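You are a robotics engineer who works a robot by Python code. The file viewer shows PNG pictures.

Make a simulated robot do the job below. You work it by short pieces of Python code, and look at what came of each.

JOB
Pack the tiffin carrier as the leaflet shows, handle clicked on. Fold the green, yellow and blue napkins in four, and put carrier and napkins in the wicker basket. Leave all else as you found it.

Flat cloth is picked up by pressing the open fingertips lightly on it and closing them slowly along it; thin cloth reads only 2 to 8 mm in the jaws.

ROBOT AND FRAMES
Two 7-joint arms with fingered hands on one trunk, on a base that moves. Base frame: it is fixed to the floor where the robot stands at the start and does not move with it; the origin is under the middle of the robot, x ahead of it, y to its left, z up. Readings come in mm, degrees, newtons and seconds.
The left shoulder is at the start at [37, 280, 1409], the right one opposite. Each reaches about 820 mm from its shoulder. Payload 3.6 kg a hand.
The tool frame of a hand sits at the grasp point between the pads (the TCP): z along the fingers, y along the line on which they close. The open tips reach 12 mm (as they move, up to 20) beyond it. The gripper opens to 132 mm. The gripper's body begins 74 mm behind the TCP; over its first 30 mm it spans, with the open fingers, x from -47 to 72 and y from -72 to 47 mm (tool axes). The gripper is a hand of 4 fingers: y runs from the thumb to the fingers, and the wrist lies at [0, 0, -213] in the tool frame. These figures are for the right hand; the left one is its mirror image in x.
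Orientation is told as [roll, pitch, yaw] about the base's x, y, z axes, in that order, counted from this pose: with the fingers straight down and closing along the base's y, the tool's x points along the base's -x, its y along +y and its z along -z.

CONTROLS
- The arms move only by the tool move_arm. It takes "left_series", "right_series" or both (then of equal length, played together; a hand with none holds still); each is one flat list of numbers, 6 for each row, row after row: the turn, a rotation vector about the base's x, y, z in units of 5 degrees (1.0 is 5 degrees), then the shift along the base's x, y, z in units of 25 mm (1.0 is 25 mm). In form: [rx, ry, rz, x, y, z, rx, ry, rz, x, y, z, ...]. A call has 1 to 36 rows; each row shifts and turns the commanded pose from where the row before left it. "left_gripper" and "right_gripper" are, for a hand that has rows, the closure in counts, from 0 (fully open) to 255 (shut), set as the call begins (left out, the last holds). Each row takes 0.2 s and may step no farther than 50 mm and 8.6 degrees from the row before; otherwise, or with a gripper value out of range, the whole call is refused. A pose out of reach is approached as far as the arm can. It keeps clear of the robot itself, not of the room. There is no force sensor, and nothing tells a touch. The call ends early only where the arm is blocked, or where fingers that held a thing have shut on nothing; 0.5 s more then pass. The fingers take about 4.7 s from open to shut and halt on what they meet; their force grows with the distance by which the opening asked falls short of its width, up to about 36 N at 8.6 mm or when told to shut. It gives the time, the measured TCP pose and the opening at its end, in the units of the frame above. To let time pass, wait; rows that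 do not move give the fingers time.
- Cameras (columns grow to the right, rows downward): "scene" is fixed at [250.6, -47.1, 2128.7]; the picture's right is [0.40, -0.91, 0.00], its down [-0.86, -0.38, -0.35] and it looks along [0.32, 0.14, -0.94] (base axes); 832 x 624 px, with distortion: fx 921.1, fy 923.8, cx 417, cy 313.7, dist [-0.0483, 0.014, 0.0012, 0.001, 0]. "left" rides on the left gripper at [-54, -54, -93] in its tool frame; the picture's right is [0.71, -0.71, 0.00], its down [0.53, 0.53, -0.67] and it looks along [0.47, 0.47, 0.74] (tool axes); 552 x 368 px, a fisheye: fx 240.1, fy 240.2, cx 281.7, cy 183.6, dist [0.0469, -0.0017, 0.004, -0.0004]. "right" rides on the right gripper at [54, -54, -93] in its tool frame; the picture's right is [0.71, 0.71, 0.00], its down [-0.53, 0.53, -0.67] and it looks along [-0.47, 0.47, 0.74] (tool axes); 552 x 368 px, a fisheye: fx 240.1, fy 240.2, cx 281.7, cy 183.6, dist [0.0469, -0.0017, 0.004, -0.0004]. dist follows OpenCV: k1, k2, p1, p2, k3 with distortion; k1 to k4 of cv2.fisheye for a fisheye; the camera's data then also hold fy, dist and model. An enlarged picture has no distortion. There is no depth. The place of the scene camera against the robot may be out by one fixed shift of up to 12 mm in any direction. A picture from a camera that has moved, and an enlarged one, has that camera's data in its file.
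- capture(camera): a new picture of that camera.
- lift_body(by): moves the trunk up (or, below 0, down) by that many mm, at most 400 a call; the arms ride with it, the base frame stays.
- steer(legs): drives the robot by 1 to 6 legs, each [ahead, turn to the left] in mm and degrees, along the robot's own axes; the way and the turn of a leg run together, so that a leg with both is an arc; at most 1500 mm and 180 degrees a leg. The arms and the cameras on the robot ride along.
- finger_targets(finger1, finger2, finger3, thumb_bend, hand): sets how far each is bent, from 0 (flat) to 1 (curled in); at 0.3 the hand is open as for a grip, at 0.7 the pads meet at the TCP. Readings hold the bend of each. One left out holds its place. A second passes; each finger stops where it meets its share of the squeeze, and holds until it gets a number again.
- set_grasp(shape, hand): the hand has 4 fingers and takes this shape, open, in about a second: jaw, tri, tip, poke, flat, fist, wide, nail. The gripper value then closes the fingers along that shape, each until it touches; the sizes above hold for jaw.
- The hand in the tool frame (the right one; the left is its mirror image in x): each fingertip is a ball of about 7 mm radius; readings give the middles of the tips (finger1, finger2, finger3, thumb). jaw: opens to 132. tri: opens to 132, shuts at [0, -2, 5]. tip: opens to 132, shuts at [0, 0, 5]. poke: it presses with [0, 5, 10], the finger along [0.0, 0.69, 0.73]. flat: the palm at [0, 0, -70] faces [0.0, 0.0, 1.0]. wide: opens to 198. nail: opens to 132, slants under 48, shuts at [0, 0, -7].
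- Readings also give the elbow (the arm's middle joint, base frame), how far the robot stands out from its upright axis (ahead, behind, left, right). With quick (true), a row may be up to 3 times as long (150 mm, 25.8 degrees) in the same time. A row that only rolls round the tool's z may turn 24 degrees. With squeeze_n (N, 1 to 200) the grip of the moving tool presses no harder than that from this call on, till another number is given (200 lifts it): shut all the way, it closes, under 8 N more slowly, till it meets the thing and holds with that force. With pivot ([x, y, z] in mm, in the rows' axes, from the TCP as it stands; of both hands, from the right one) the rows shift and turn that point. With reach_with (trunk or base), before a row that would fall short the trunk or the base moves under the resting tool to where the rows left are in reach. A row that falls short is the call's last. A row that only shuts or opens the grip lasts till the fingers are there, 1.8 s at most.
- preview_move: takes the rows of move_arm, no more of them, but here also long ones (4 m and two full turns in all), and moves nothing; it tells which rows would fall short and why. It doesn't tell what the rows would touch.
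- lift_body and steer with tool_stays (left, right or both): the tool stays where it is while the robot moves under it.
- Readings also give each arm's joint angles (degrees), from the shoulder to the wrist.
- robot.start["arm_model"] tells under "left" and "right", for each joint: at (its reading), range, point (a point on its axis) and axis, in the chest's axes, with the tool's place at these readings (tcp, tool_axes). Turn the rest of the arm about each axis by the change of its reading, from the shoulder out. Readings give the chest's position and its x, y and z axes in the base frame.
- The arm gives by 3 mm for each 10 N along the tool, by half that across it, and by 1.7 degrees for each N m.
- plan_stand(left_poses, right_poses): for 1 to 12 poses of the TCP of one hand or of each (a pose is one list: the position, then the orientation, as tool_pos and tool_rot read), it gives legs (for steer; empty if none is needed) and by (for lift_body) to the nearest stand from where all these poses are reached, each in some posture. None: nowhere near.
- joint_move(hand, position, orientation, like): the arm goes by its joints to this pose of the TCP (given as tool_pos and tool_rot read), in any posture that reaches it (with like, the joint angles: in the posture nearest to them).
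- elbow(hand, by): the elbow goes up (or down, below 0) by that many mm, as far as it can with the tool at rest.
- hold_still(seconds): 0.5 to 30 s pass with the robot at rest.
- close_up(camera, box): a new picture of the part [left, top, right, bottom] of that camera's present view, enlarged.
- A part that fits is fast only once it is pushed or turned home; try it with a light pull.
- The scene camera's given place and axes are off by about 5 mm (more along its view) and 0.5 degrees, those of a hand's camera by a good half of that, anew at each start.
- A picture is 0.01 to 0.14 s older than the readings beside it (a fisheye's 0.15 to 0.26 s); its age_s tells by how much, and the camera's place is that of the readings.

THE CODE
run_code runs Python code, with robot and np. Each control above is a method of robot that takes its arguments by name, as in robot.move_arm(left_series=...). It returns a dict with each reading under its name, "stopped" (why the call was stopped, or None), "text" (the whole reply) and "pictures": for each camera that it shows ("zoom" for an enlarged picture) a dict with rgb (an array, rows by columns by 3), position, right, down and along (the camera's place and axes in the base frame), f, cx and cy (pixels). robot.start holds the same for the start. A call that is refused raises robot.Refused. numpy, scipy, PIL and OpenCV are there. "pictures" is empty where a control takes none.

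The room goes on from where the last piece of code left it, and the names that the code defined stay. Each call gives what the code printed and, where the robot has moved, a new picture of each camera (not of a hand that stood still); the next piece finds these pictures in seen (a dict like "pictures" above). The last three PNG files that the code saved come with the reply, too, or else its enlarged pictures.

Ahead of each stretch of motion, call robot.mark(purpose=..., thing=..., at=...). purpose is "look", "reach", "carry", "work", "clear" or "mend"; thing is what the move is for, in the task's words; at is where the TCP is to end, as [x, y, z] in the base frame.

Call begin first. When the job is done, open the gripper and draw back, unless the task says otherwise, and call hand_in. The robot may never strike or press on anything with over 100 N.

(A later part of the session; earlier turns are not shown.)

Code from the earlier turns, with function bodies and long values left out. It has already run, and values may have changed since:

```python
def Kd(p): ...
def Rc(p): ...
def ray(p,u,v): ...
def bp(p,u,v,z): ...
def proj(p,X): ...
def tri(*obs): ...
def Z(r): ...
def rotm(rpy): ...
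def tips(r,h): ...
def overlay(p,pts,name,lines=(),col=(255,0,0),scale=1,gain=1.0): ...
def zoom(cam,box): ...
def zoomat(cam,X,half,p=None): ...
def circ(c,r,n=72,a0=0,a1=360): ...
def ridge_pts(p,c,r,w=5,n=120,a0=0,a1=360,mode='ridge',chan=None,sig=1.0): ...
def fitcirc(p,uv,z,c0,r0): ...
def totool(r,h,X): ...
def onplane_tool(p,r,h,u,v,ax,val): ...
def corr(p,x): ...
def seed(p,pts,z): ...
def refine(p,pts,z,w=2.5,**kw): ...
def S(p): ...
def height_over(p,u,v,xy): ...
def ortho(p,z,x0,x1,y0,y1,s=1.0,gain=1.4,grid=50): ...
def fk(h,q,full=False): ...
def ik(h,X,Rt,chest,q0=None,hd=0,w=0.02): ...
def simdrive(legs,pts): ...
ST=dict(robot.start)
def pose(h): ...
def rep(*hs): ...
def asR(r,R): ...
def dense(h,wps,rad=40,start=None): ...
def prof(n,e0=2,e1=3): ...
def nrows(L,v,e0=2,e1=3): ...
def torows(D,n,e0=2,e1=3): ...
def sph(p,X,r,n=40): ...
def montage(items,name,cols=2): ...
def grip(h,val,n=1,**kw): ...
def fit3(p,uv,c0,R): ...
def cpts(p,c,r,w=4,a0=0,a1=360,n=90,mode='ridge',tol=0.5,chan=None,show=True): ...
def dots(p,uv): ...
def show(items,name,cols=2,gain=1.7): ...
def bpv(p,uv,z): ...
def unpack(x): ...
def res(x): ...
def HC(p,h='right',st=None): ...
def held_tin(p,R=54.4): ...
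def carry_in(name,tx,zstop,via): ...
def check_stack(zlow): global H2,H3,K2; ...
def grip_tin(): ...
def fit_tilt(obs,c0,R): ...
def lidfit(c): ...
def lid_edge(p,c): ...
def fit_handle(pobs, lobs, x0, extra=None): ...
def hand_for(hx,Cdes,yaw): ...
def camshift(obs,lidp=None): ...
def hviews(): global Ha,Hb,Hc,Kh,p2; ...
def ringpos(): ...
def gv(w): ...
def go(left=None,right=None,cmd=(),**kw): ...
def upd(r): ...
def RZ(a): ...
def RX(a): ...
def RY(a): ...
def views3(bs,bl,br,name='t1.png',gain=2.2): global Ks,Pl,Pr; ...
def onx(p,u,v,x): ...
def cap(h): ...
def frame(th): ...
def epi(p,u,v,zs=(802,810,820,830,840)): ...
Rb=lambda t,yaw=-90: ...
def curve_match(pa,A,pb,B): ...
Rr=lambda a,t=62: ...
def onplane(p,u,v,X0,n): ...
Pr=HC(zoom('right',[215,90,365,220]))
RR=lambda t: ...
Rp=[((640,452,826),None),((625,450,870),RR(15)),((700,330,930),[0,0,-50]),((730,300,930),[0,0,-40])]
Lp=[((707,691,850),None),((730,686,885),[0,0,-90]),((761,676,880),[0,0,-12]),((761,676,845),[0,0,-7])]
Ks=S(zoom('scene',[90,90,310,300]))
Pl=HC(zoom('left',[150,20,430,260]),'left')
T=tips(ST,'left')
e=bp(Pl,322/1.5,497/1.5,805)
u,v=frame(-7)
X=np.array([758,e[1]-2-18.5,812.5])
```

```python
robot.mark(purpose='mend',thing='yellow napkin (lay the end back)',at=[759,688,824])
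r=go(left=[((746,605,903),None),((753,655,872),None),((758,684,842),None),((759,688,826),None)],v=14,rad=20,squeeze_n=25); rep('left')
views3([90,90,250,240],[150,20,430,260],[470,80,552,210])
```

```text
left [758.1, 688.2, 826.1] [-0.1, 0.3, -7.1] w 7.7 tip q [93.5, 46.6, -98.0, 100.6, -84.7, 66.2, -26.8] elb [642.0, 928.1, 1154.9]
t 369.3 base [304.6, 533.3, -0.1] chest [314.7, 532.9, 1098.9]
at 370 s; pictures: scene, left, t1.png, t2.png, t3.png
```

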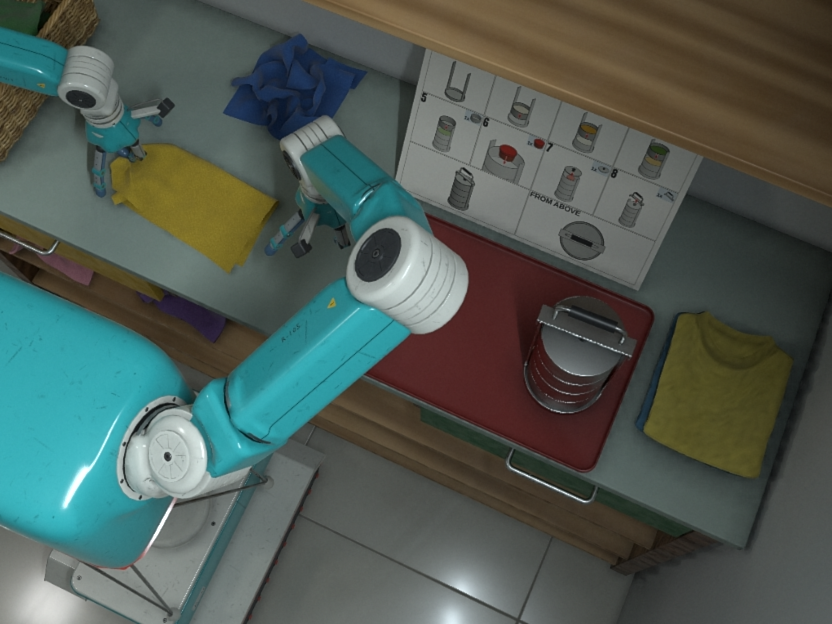

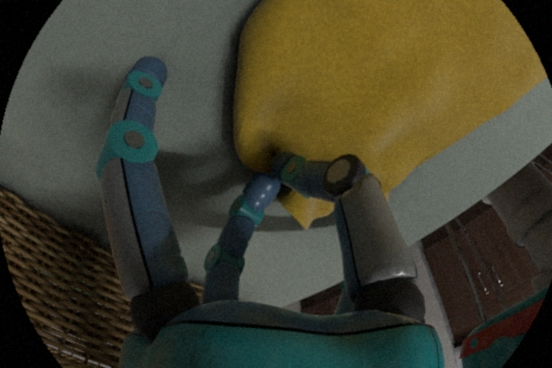

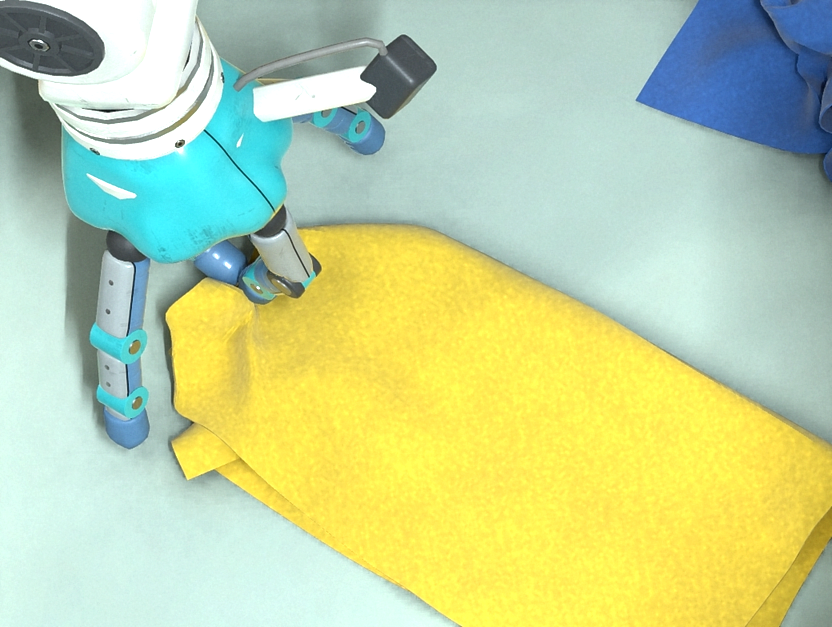

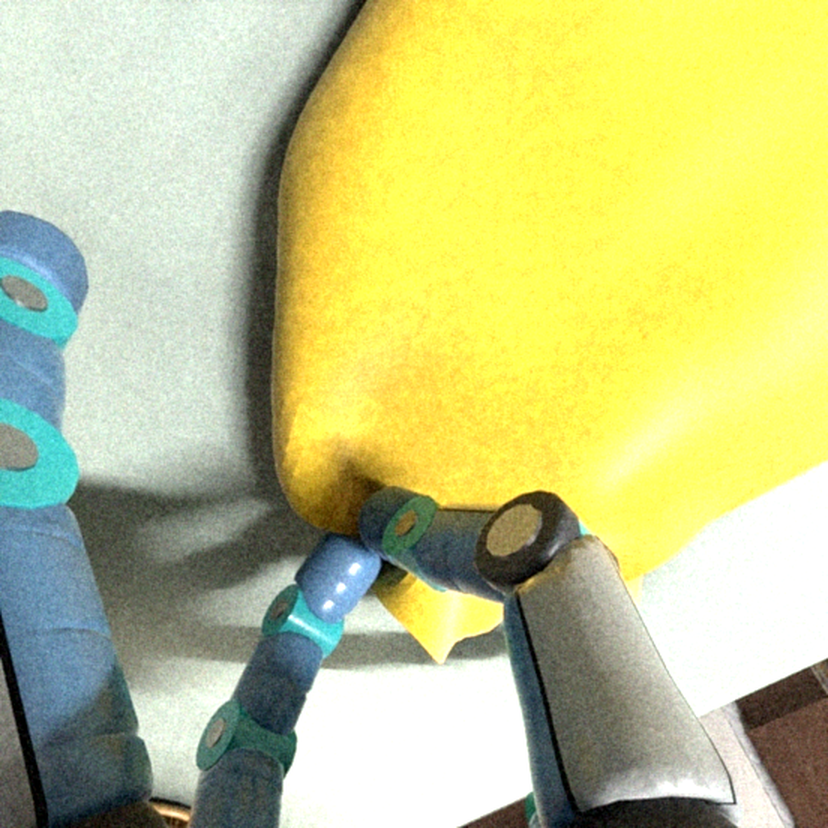

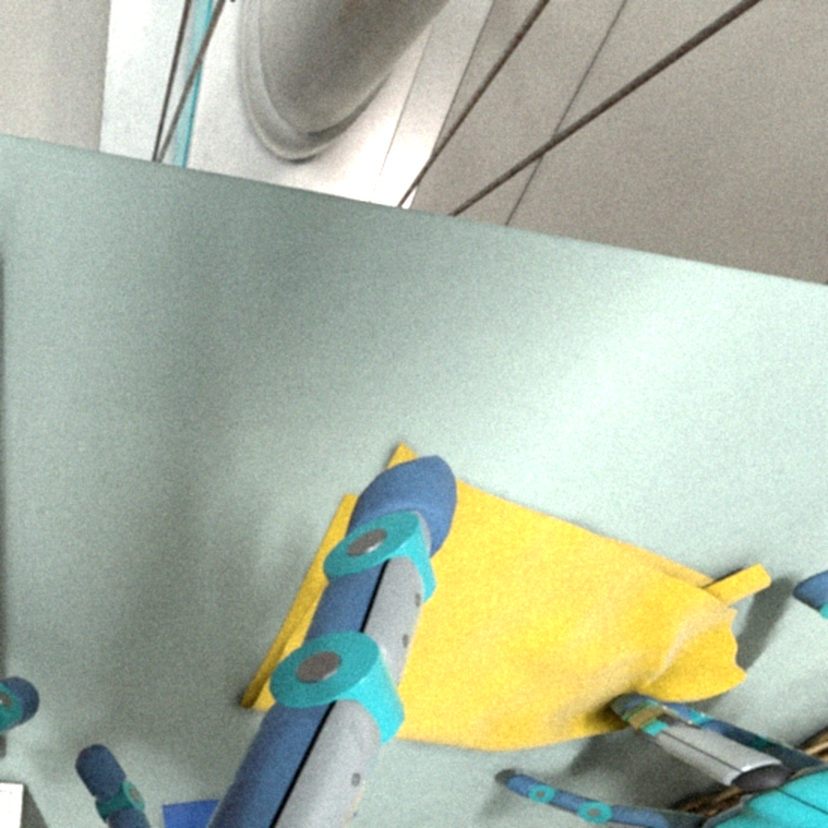

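```python
r=grip('left',gv(30),n=2); rep('left')
robot.mark(purpose='reach',thing='yellow napkin (second fold)',at=[721,458,812])
Lp=[((759,688,862),None),((725,480,880),[0,0,-8]),((721,458,870),None),((721,458,845),[0,0,-8])]
r=go(left=Lp,right=[((730,262,935),None)],v=30,rad=18,lg=gv(30)); rep('left','right')
Ks=S(zoom('scene',[90,90,310,300])); Pl=HC(zoom('left',[150,20,430,260]),'left'); T=tips(ST,'left')
overlay(Pl,[np.r_[t[:2],804] for t in T],'t3.png',gain=2.4,scale=1.5); print(np.round(T))
ortho(Ks,804,600,860,400,740,2.4,gain=2).save('t1.png')
```

```text
left [758.3, 688.0, 826.4] [-0.1, 0.3, -7.1] w 30.7 tip q [93.5, 46.6, -98.0, 100.6, -84.7, 66.2, -26.7] elb [642.0, 928.1, 1154.9]
t 371.1 base [304.6, 533.3, -0.1] chest [314.8, 532.9, 1098.9]
left [720.9, 457.9, 844.6] [-0.1, -0.1, -7.6] w 30.2 tip q [101.3, 10.3, -92.3, 75.6, -78.9, 71.8, -14.9] elb [656.1, 728.1, 1144.1]
right [730.3, 261.7, 934.5] [-0.2, 0.0, -40.4] w 24.0 tip q [122.2, 67.4, -123.5, 113.5, 114.3, -60.1, 2.9] elb [552.9, 76.0, 1282.9]
t 374.1 base [304.6, 533.3, -0.1] chest [314.7, 532.9, 1099.3]
[[816. 445. 855.]
 [724. 479. 840.]
 [625. 471. 853.]
 [719. 436. 839.]]
at 374 s; pictures: scene, right, left, t3.png, t1.png
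```

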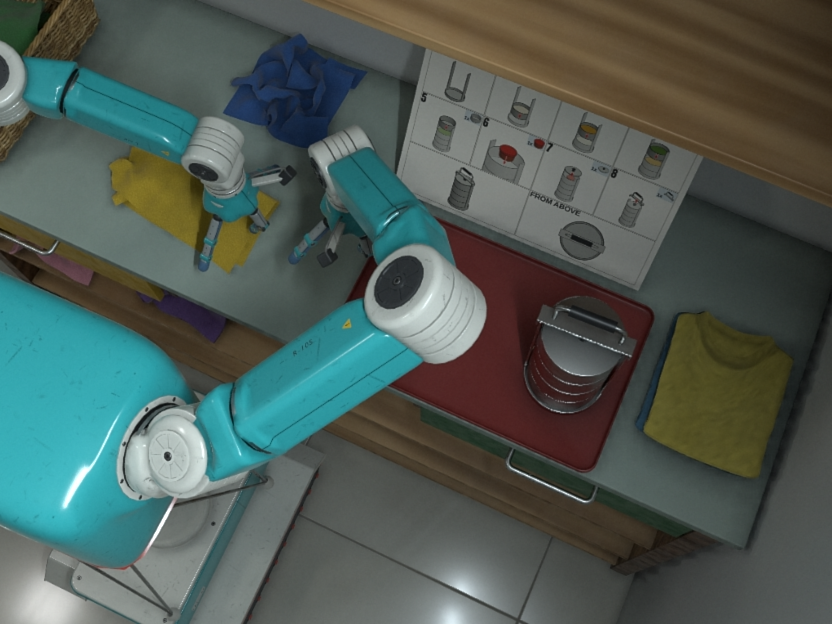

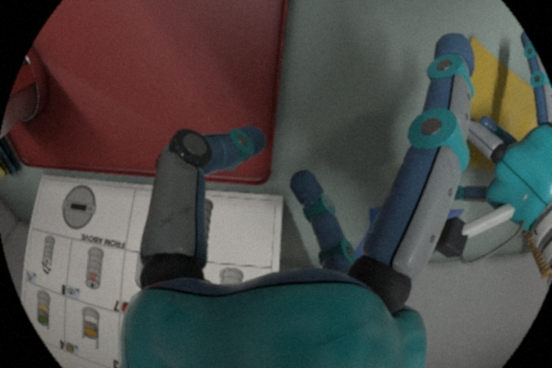

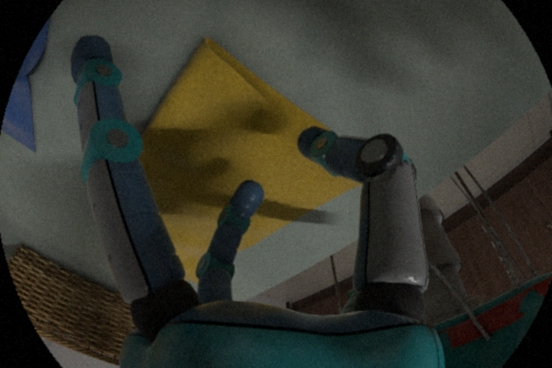

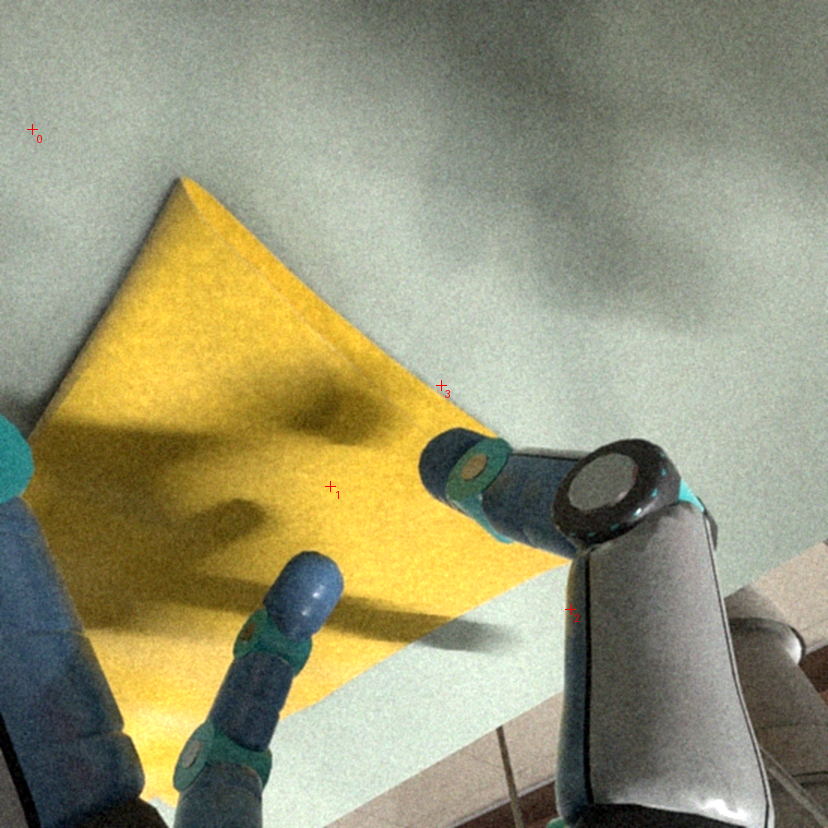

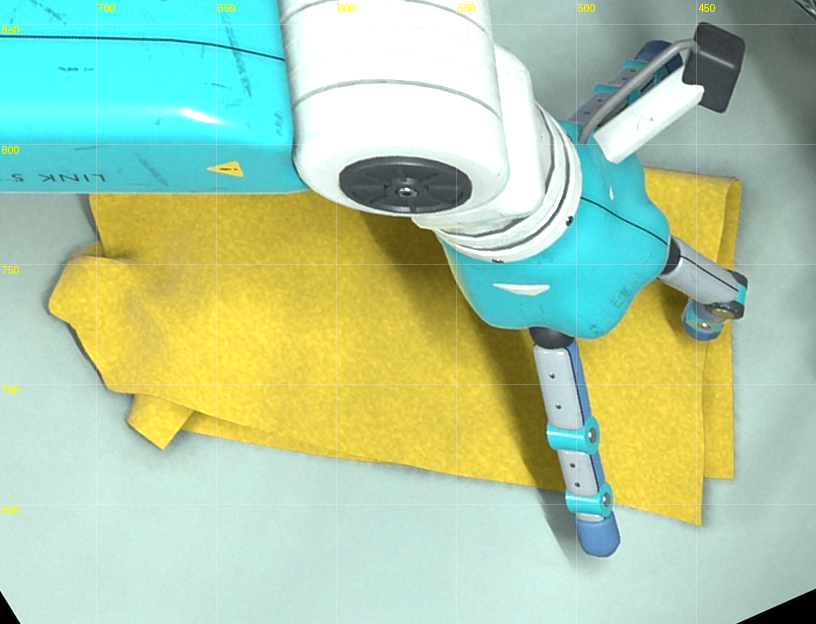

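```python
e=bp(Pl,437/1.5,394/1.5,803.5); print(e, bp(Pl,400/1.5,408/1.5,805))
X=np.array([721,e[1]+7+21.5,811.8]); print(X)
r=go(left=[(X+[0,0,12],None),(X,[0,0,-4])],v=9,rad=5); rep('left')
robot.mark(purpose='work',thing='yellow napkin (second fold)',at=[750,681,828])
r=grip('left',255,squeeze_n=25); rep('left')
u,v=frame(-7.5)
r=go(left=[(X+6*v+[0,0,18],None),(X+40*v+[0,0,58],[0,0,-7])],v=11,rad=10,cmd=('left',),squeeze_n=25); rep('left')
views3([120,130,320,300],[150,20,430,260],[440,20,552,200])
```

```text
[717.8 438.5 803.5] [723.5 446.9 805. ]
[721.  467.  811.8]
left [721.6, 466.9, 815.8] [-0.1, -0.1, -4.4] w 31.0 tip q [98.5, 10.3, -94.5, 75.9, -81.0, 69.2, -11.5] elb [658.1, 733.1, 1128.1]
t 376.1 base [304.6, 533.3, -0.1] chest [314.2, 533.1, 1099.4]
left [721.9, 465.5, 816.3] [-0.4, -0.1, -4.3] w 0.2 tip q [98.5, 10.3, -94.4, 76.0, -81.0, 68.9, -11.5] elb [658.1, 733.1, 1128.1]
t 378.6 base [304.6, 533.3, -0.1] chest [313.8, 532.9, 1099.3]
left [727.1, 506.8, 870.0] [0.5, -0.1, -6.8] w 0.2 tip q [103.2, 20.0, -92.8, 85.4, -77.4, 72.0, -14.1] elb [662.0, 774.9, 1170.1]
t 380.7 base [304.6, 533.3, -0.1] chest [314.6, 533.1, 1098.7]
at 381 s; pictures: scene, left, t1.png, t2.png, t3.png
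```

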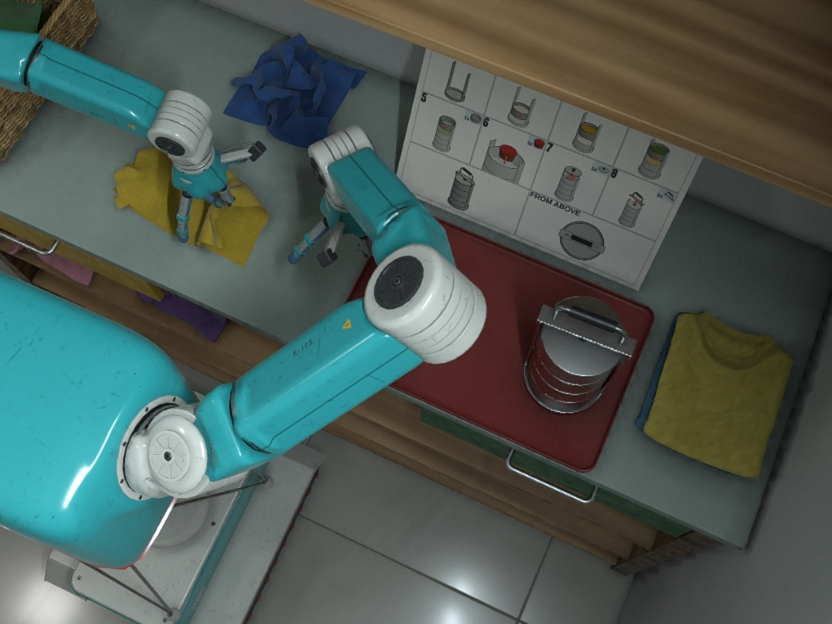

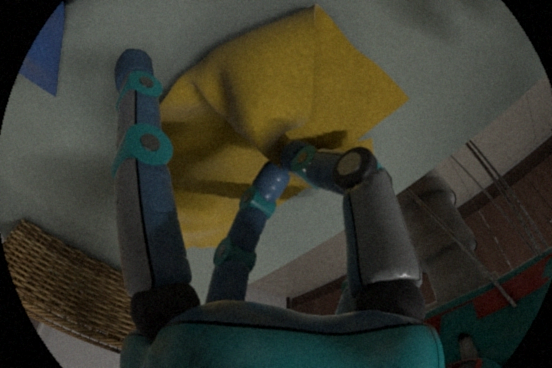

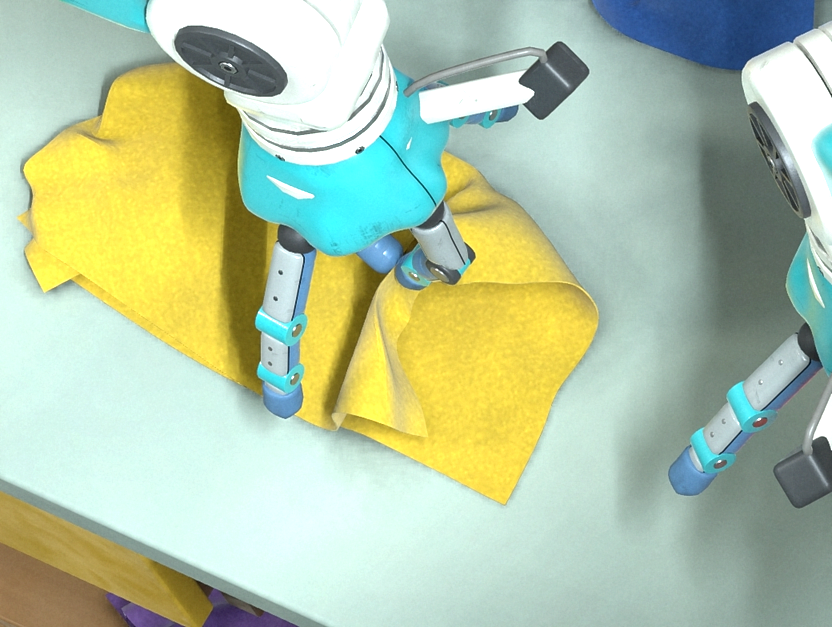

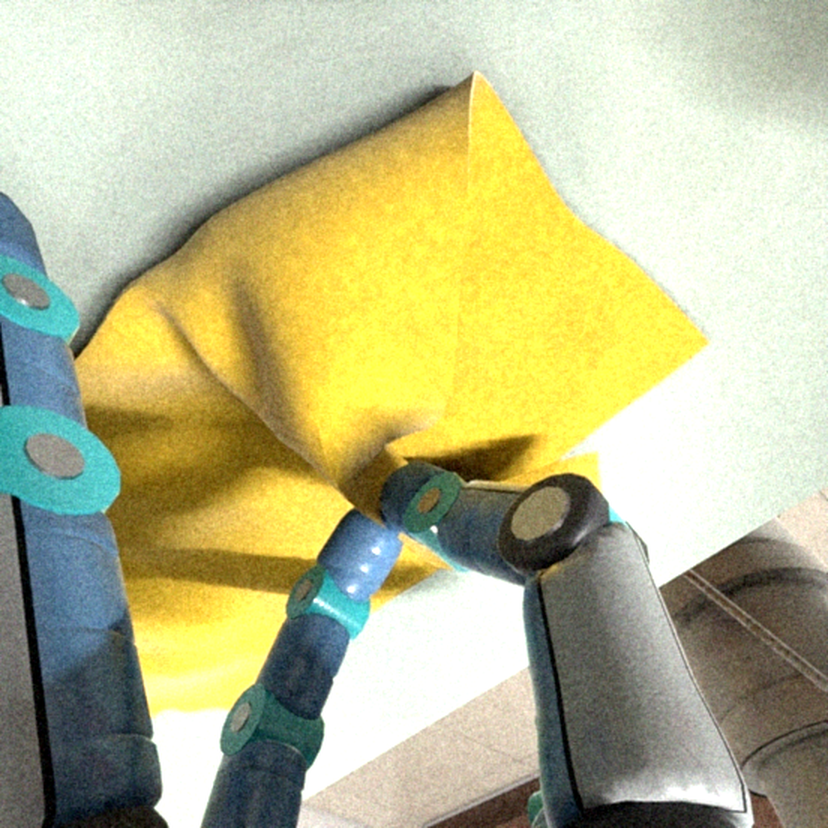

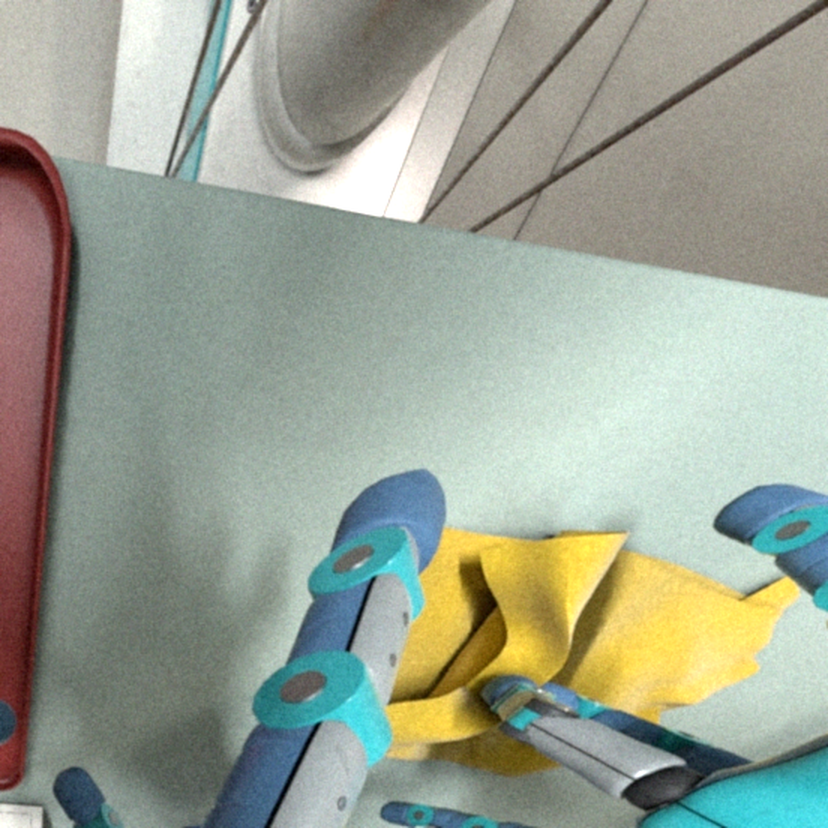

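```python
print(bp(Ks,506,504,803))
robot.mark(purpose='mend',thing='yellow napkin (lay the end back)',at=[720,459,822])
r=go(left=[((723,478,862),None),((720,459,845),[0,0,-5]),((720,460,822),None)],v=11,rad=12,squeeze_n=25); rep('left')
r=grip('left',gv(36),n=2); rep('left')
views3([100,130,320,300],[150,20,430,260],[440,20,552,200])
```

```text
[662.2 432.4 803. ]
left [719.5, 460.0, 821.9] [0.2, 0.1, -5.4] w 0.2 tip q [99.9, 9.2, -94.6, 75.0, -79.5, 69.6, -12.7] elb [655.9, 725.0, 1132.8]
t 383.0 base [304.6, 533.3, -0.1] chest [314.5, 533.1, 1098.6]
left [719.5, 459.9, 822.1] [0.2, 0.0, -5.4] w 37.4 tip q [99.9, 9.2, -94.6, 75.0, -79.5, 69.6, -12.6] elb [655.9, 725.0, 1132.8]
t 384.5 base [304.6, 533.3, -0.1] chest [314.5, 533.1, 1098.7]
at 385 s; pictures: scene, left, t1.png, t2.png, t3.png
```

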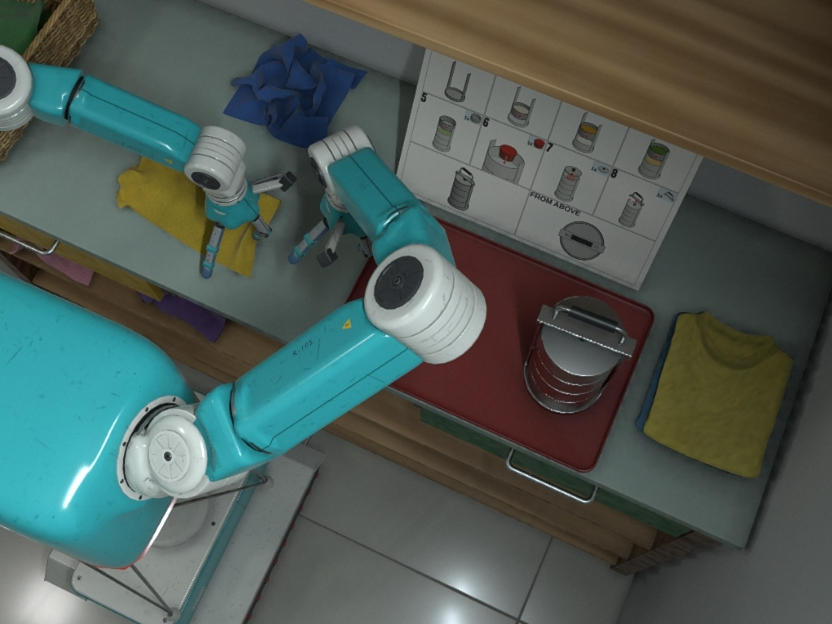

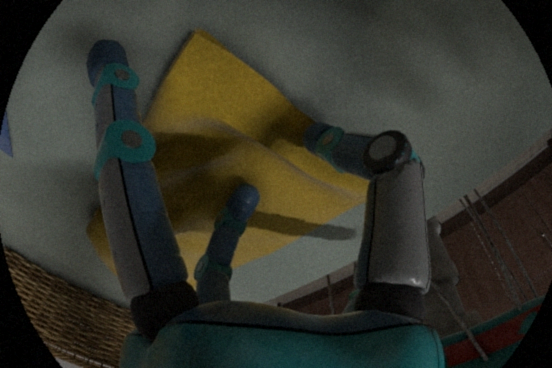

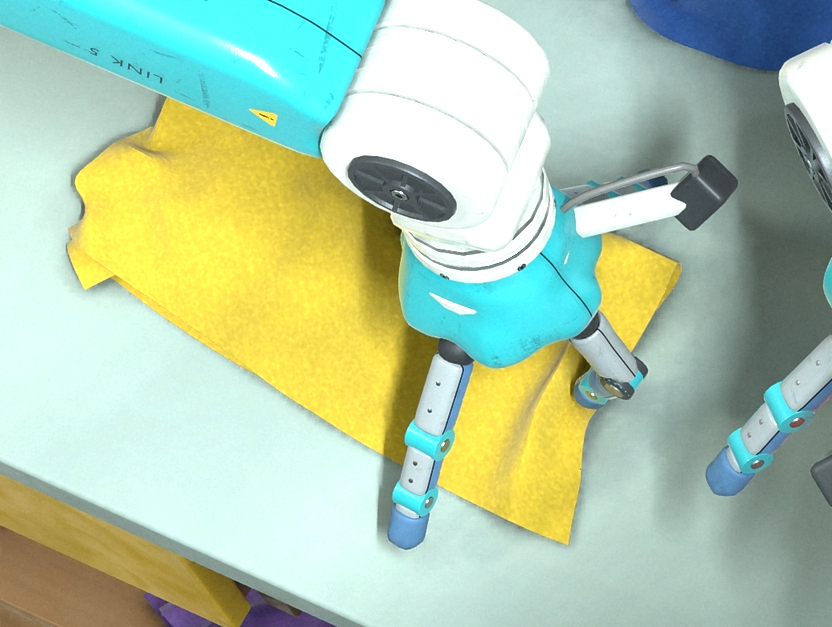

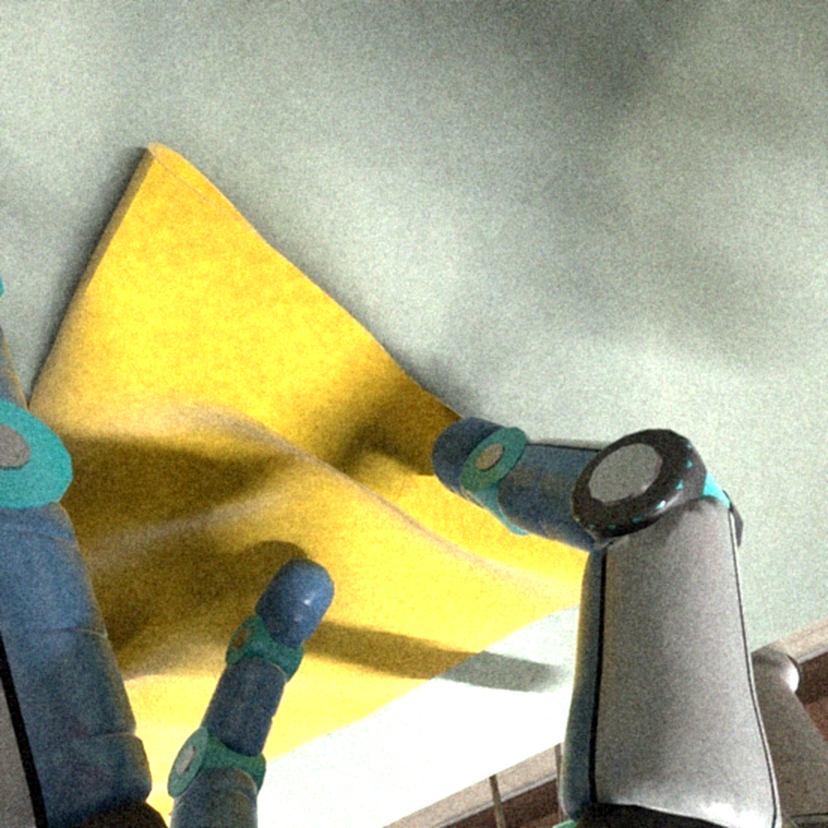

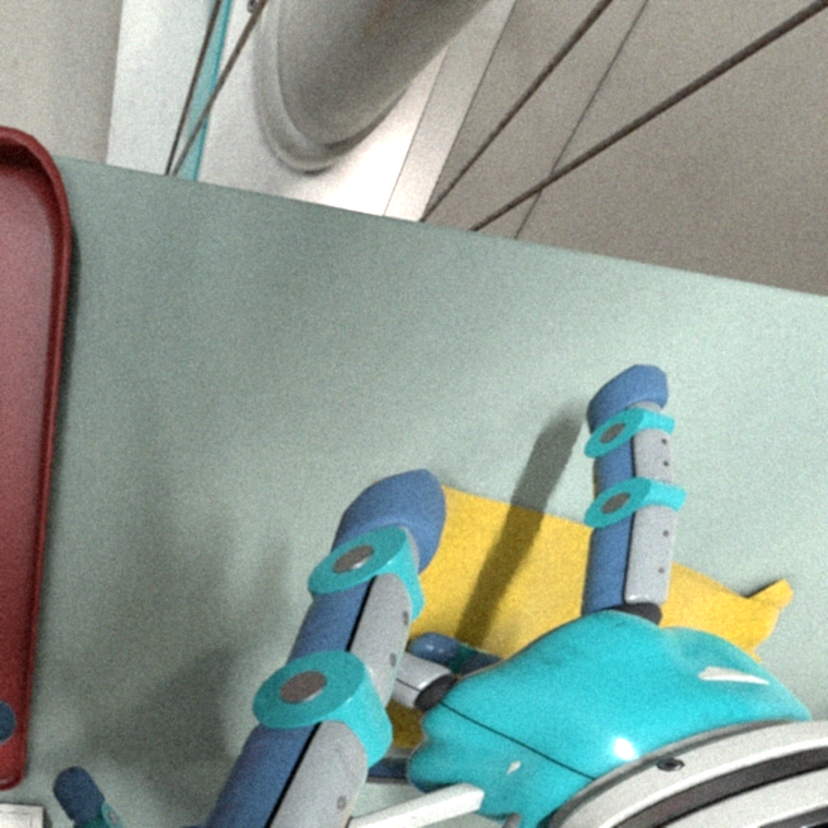

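```python
robot.mark(purpose='reach',thing='yellow napkin (middle of the strip)',at=[735,566,812])
r=go(left=[((720,462,852),None),((735,560,860),[0,0,-7]),((735,566,845),[0,0,-7])],v=24,rad=15,lg=gv(42)); rep('left')
Ks=S(zoom('scene',[90,90,310,300])); Pl=cap('left'); T=tips(ST,'left')
ortho(Pl,804,600,860,400,740,2.4,gain=2.4).save('t2.png'); print(np.round(T))
ortho(Ks,804,600,860,400,740,2.4,gain=2).save('t1.png')
Pr=cap('right'); ortho(Pr,804,600,860,400,740,2.4,gain=2).save('t3.png')
```

```text
left [734.7, 566.1, 844.9] [-0.3, 0.2, -6.7] w 41.8 tip q [98.8, 29.1, -95.1, 93.3, -81.4, 68.7, -15.6] elb [665.1, 829.9, 1159.2]
t 386.6 base [304.6, 533.3, -0.1] chest [314.6, 533.1, 1098.6]
[[825. 555. 849.]
 [738. 595. 840.]
 [639. 577. 855.]
 [731. 538. 840.]]
at 387 s; pictures: scene, left, t2.png, t1.png, t3.png
```

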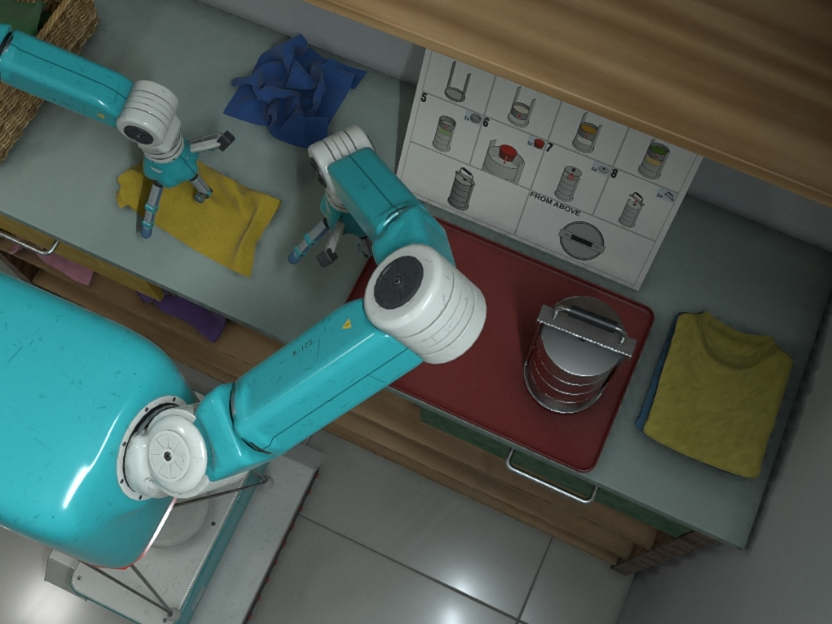

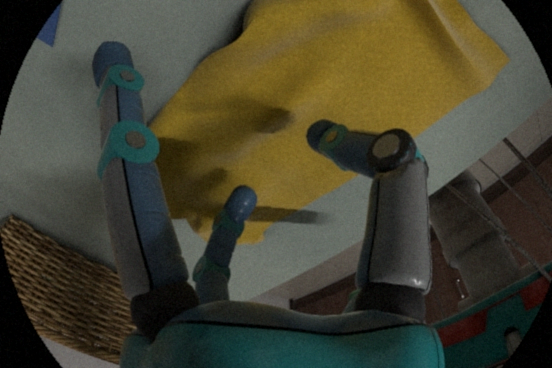

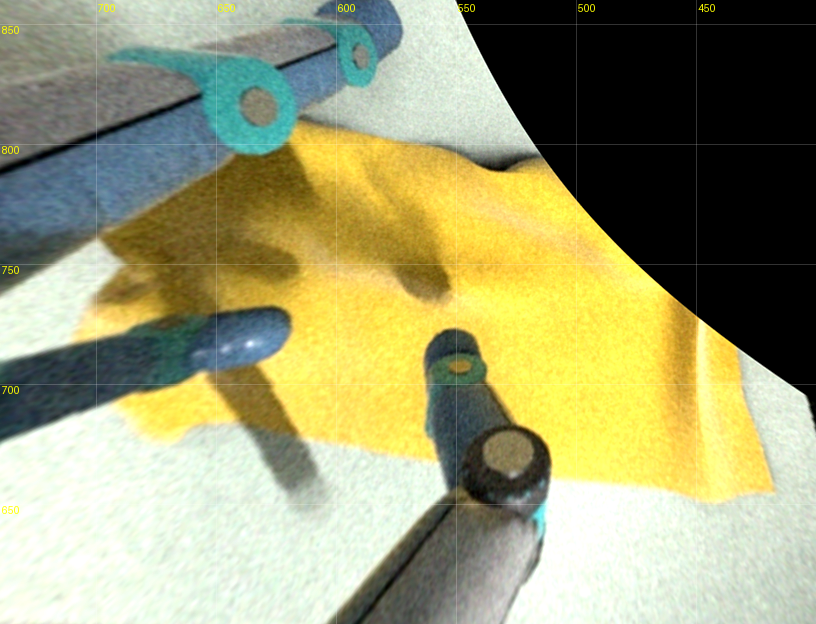

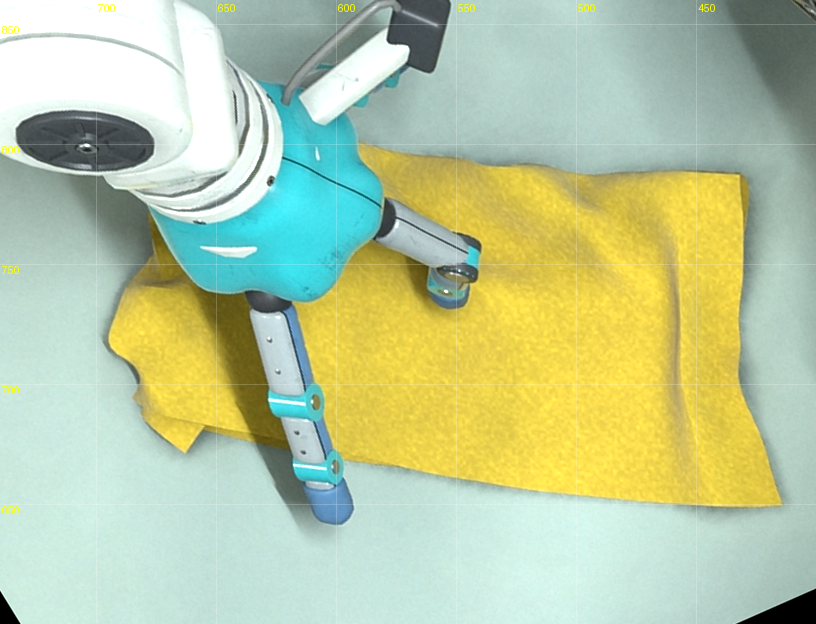

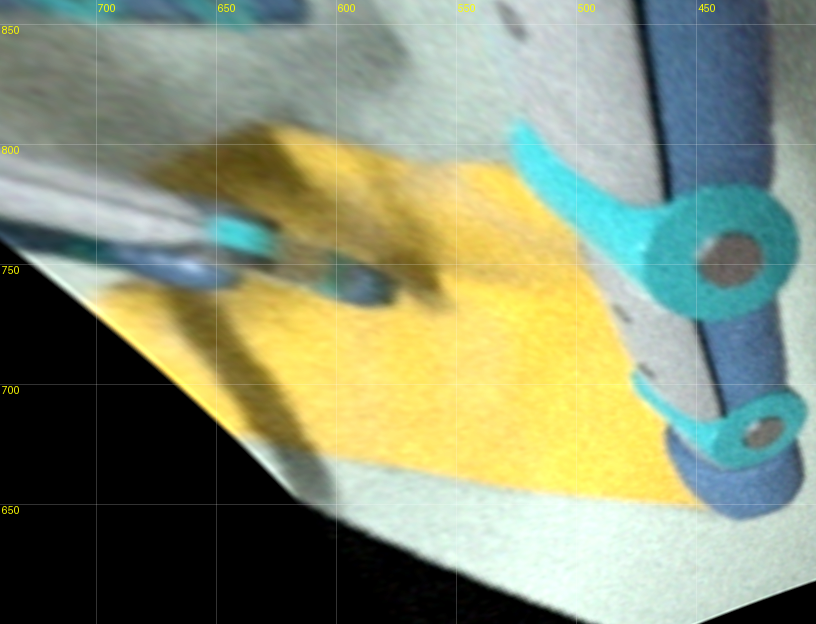

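```python
X=np.array([735,566,812.])
r=go(left=[(X+[0,0,12],None),(X,[0.5,0,-7])],v=9,rad=5); rep('left')
robot.mark(purpose='work',thing='yellow napkin (second fold: lift by the middle)',at=[735,566,965])
r=grip('left',255,squeeze_n=25); rep('left')
r=go(left=[(X+[0,0,55],[0,0,-7])],v=11,cmd=('left',),squeeze_n=25); rep('left')
views3([100,110,300,290],[130,0,460,280],[440,20,552,200])
```

```text
left [735.5, 565.8, 815.7] [0.4, -0.1, -7.2] w 42.7 tip q [96.4, 26.9, -96.9, 91.6, -84.2, 67.0, -15.5] elb [666.9, 823.1, 1142.1]
t 388.5 base [304.6, 533.3, -0.1] chest [314.1, 533.1, 1098.7]
left [735.3, 566.3, 815.9] [0.5, -0.1, -7.2] w 6.5 tip q [96.5, 26.9, -96.9, 91.6, -84.2, 67.0, -15.5] elb [666.9, 823.1, 1142.1]
t 391.4 base [304.6, 533.3, -0.1] chest [314.0, 533.1, 1098.9]
left [735.9, 566.2, 867.3] [0.1, -0.1, -6.8] w 6.5 tip q [101.4, 30.0, -94.4, 93.8, -79.1, 70.1, -16.1] elb [662.0, 829.8, 1175.0]
t 393.3 base [304.6, 533.3, -0.1] chest [314.6, 533.0, 1098.3]
at 394 s; pictures: scene, left, t1.png, t2.png, t3.png
```

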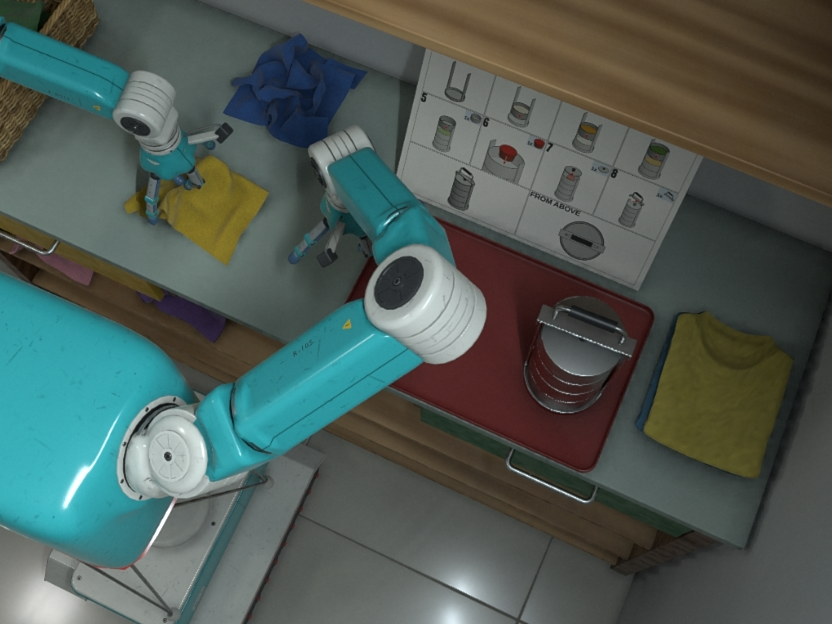

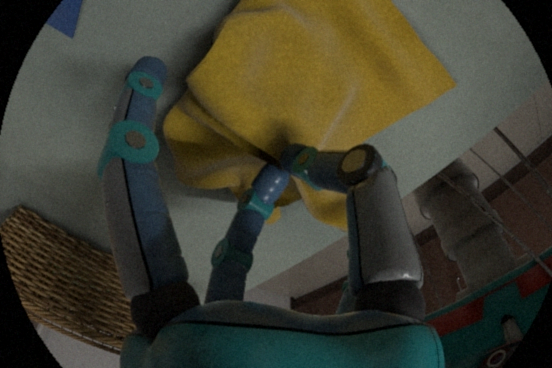

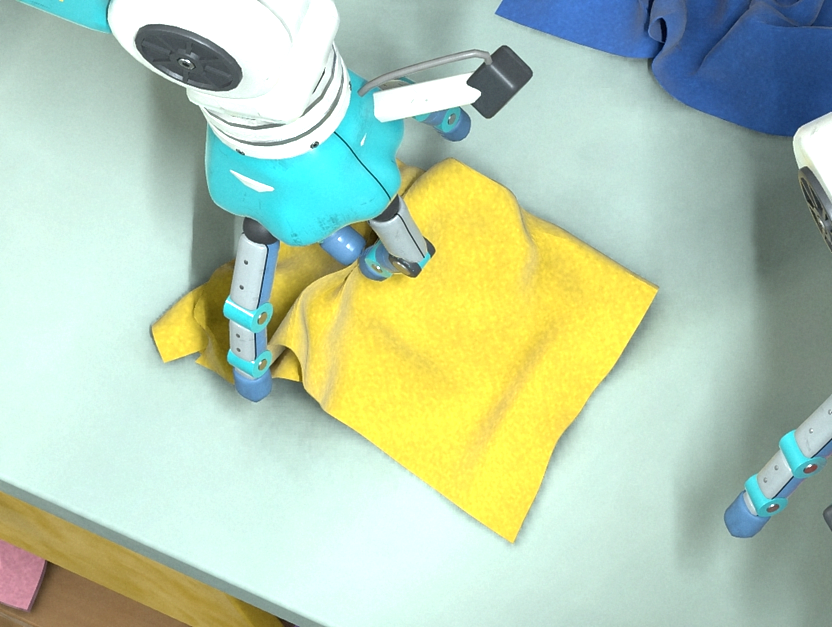

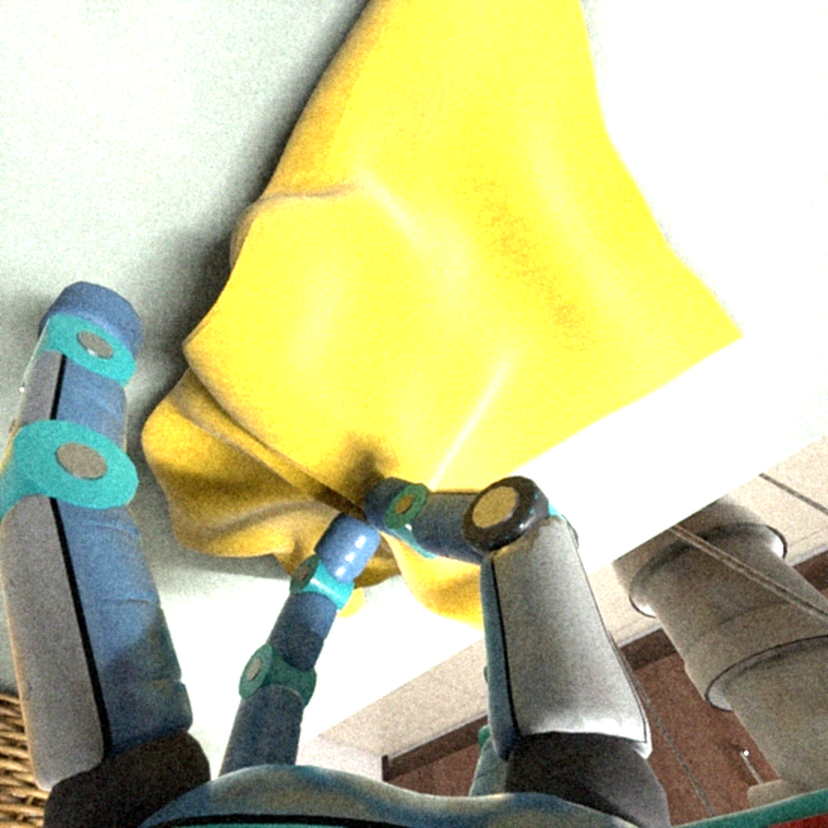

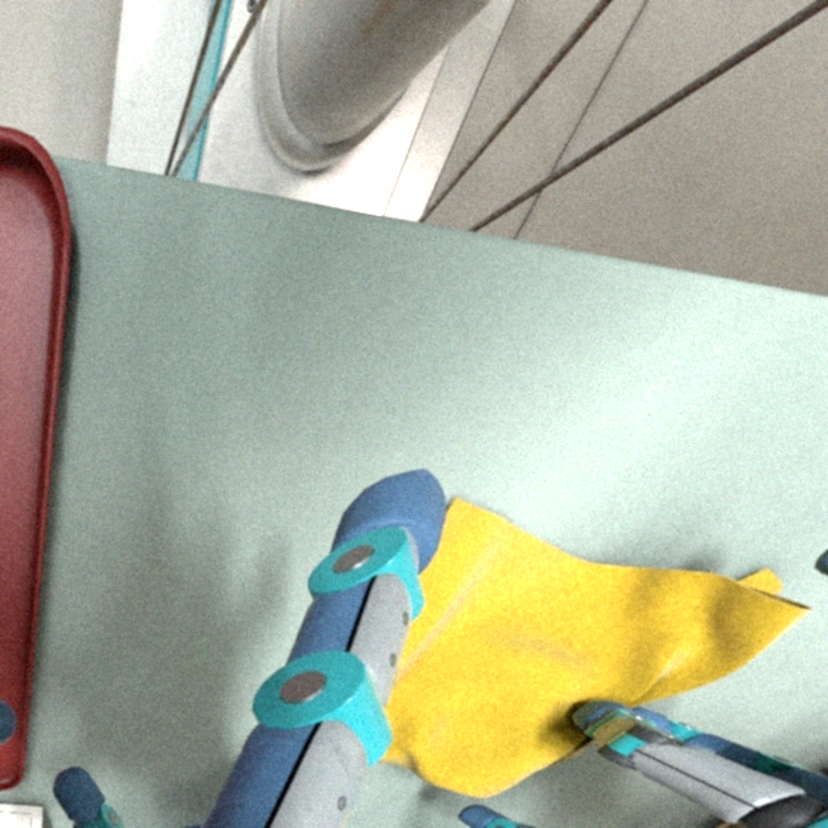

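```python
r=go(left=[((735,570,975),[0,0,-7])],v=16,squeeze_n=25); rep('left')
views3([90,90,250,240],[180,20,400,240],[440,100,552,300])
```

```text
left [734.7, 569.7, 974.7] [0.2, 0.0, -6.9] w 6.5 tip q [109.6, 35.2, -87.1, 93.7, -69.9, 80.2, -19.0] elb [647.0, 842.9, 1229.0]
t 396.0 base [304.6, 533.3, -0.1] chest [314.7, 532.8, 1098.3]
at 396 s; pictures: scene, left, t1.png, t2.png, t3.png
```

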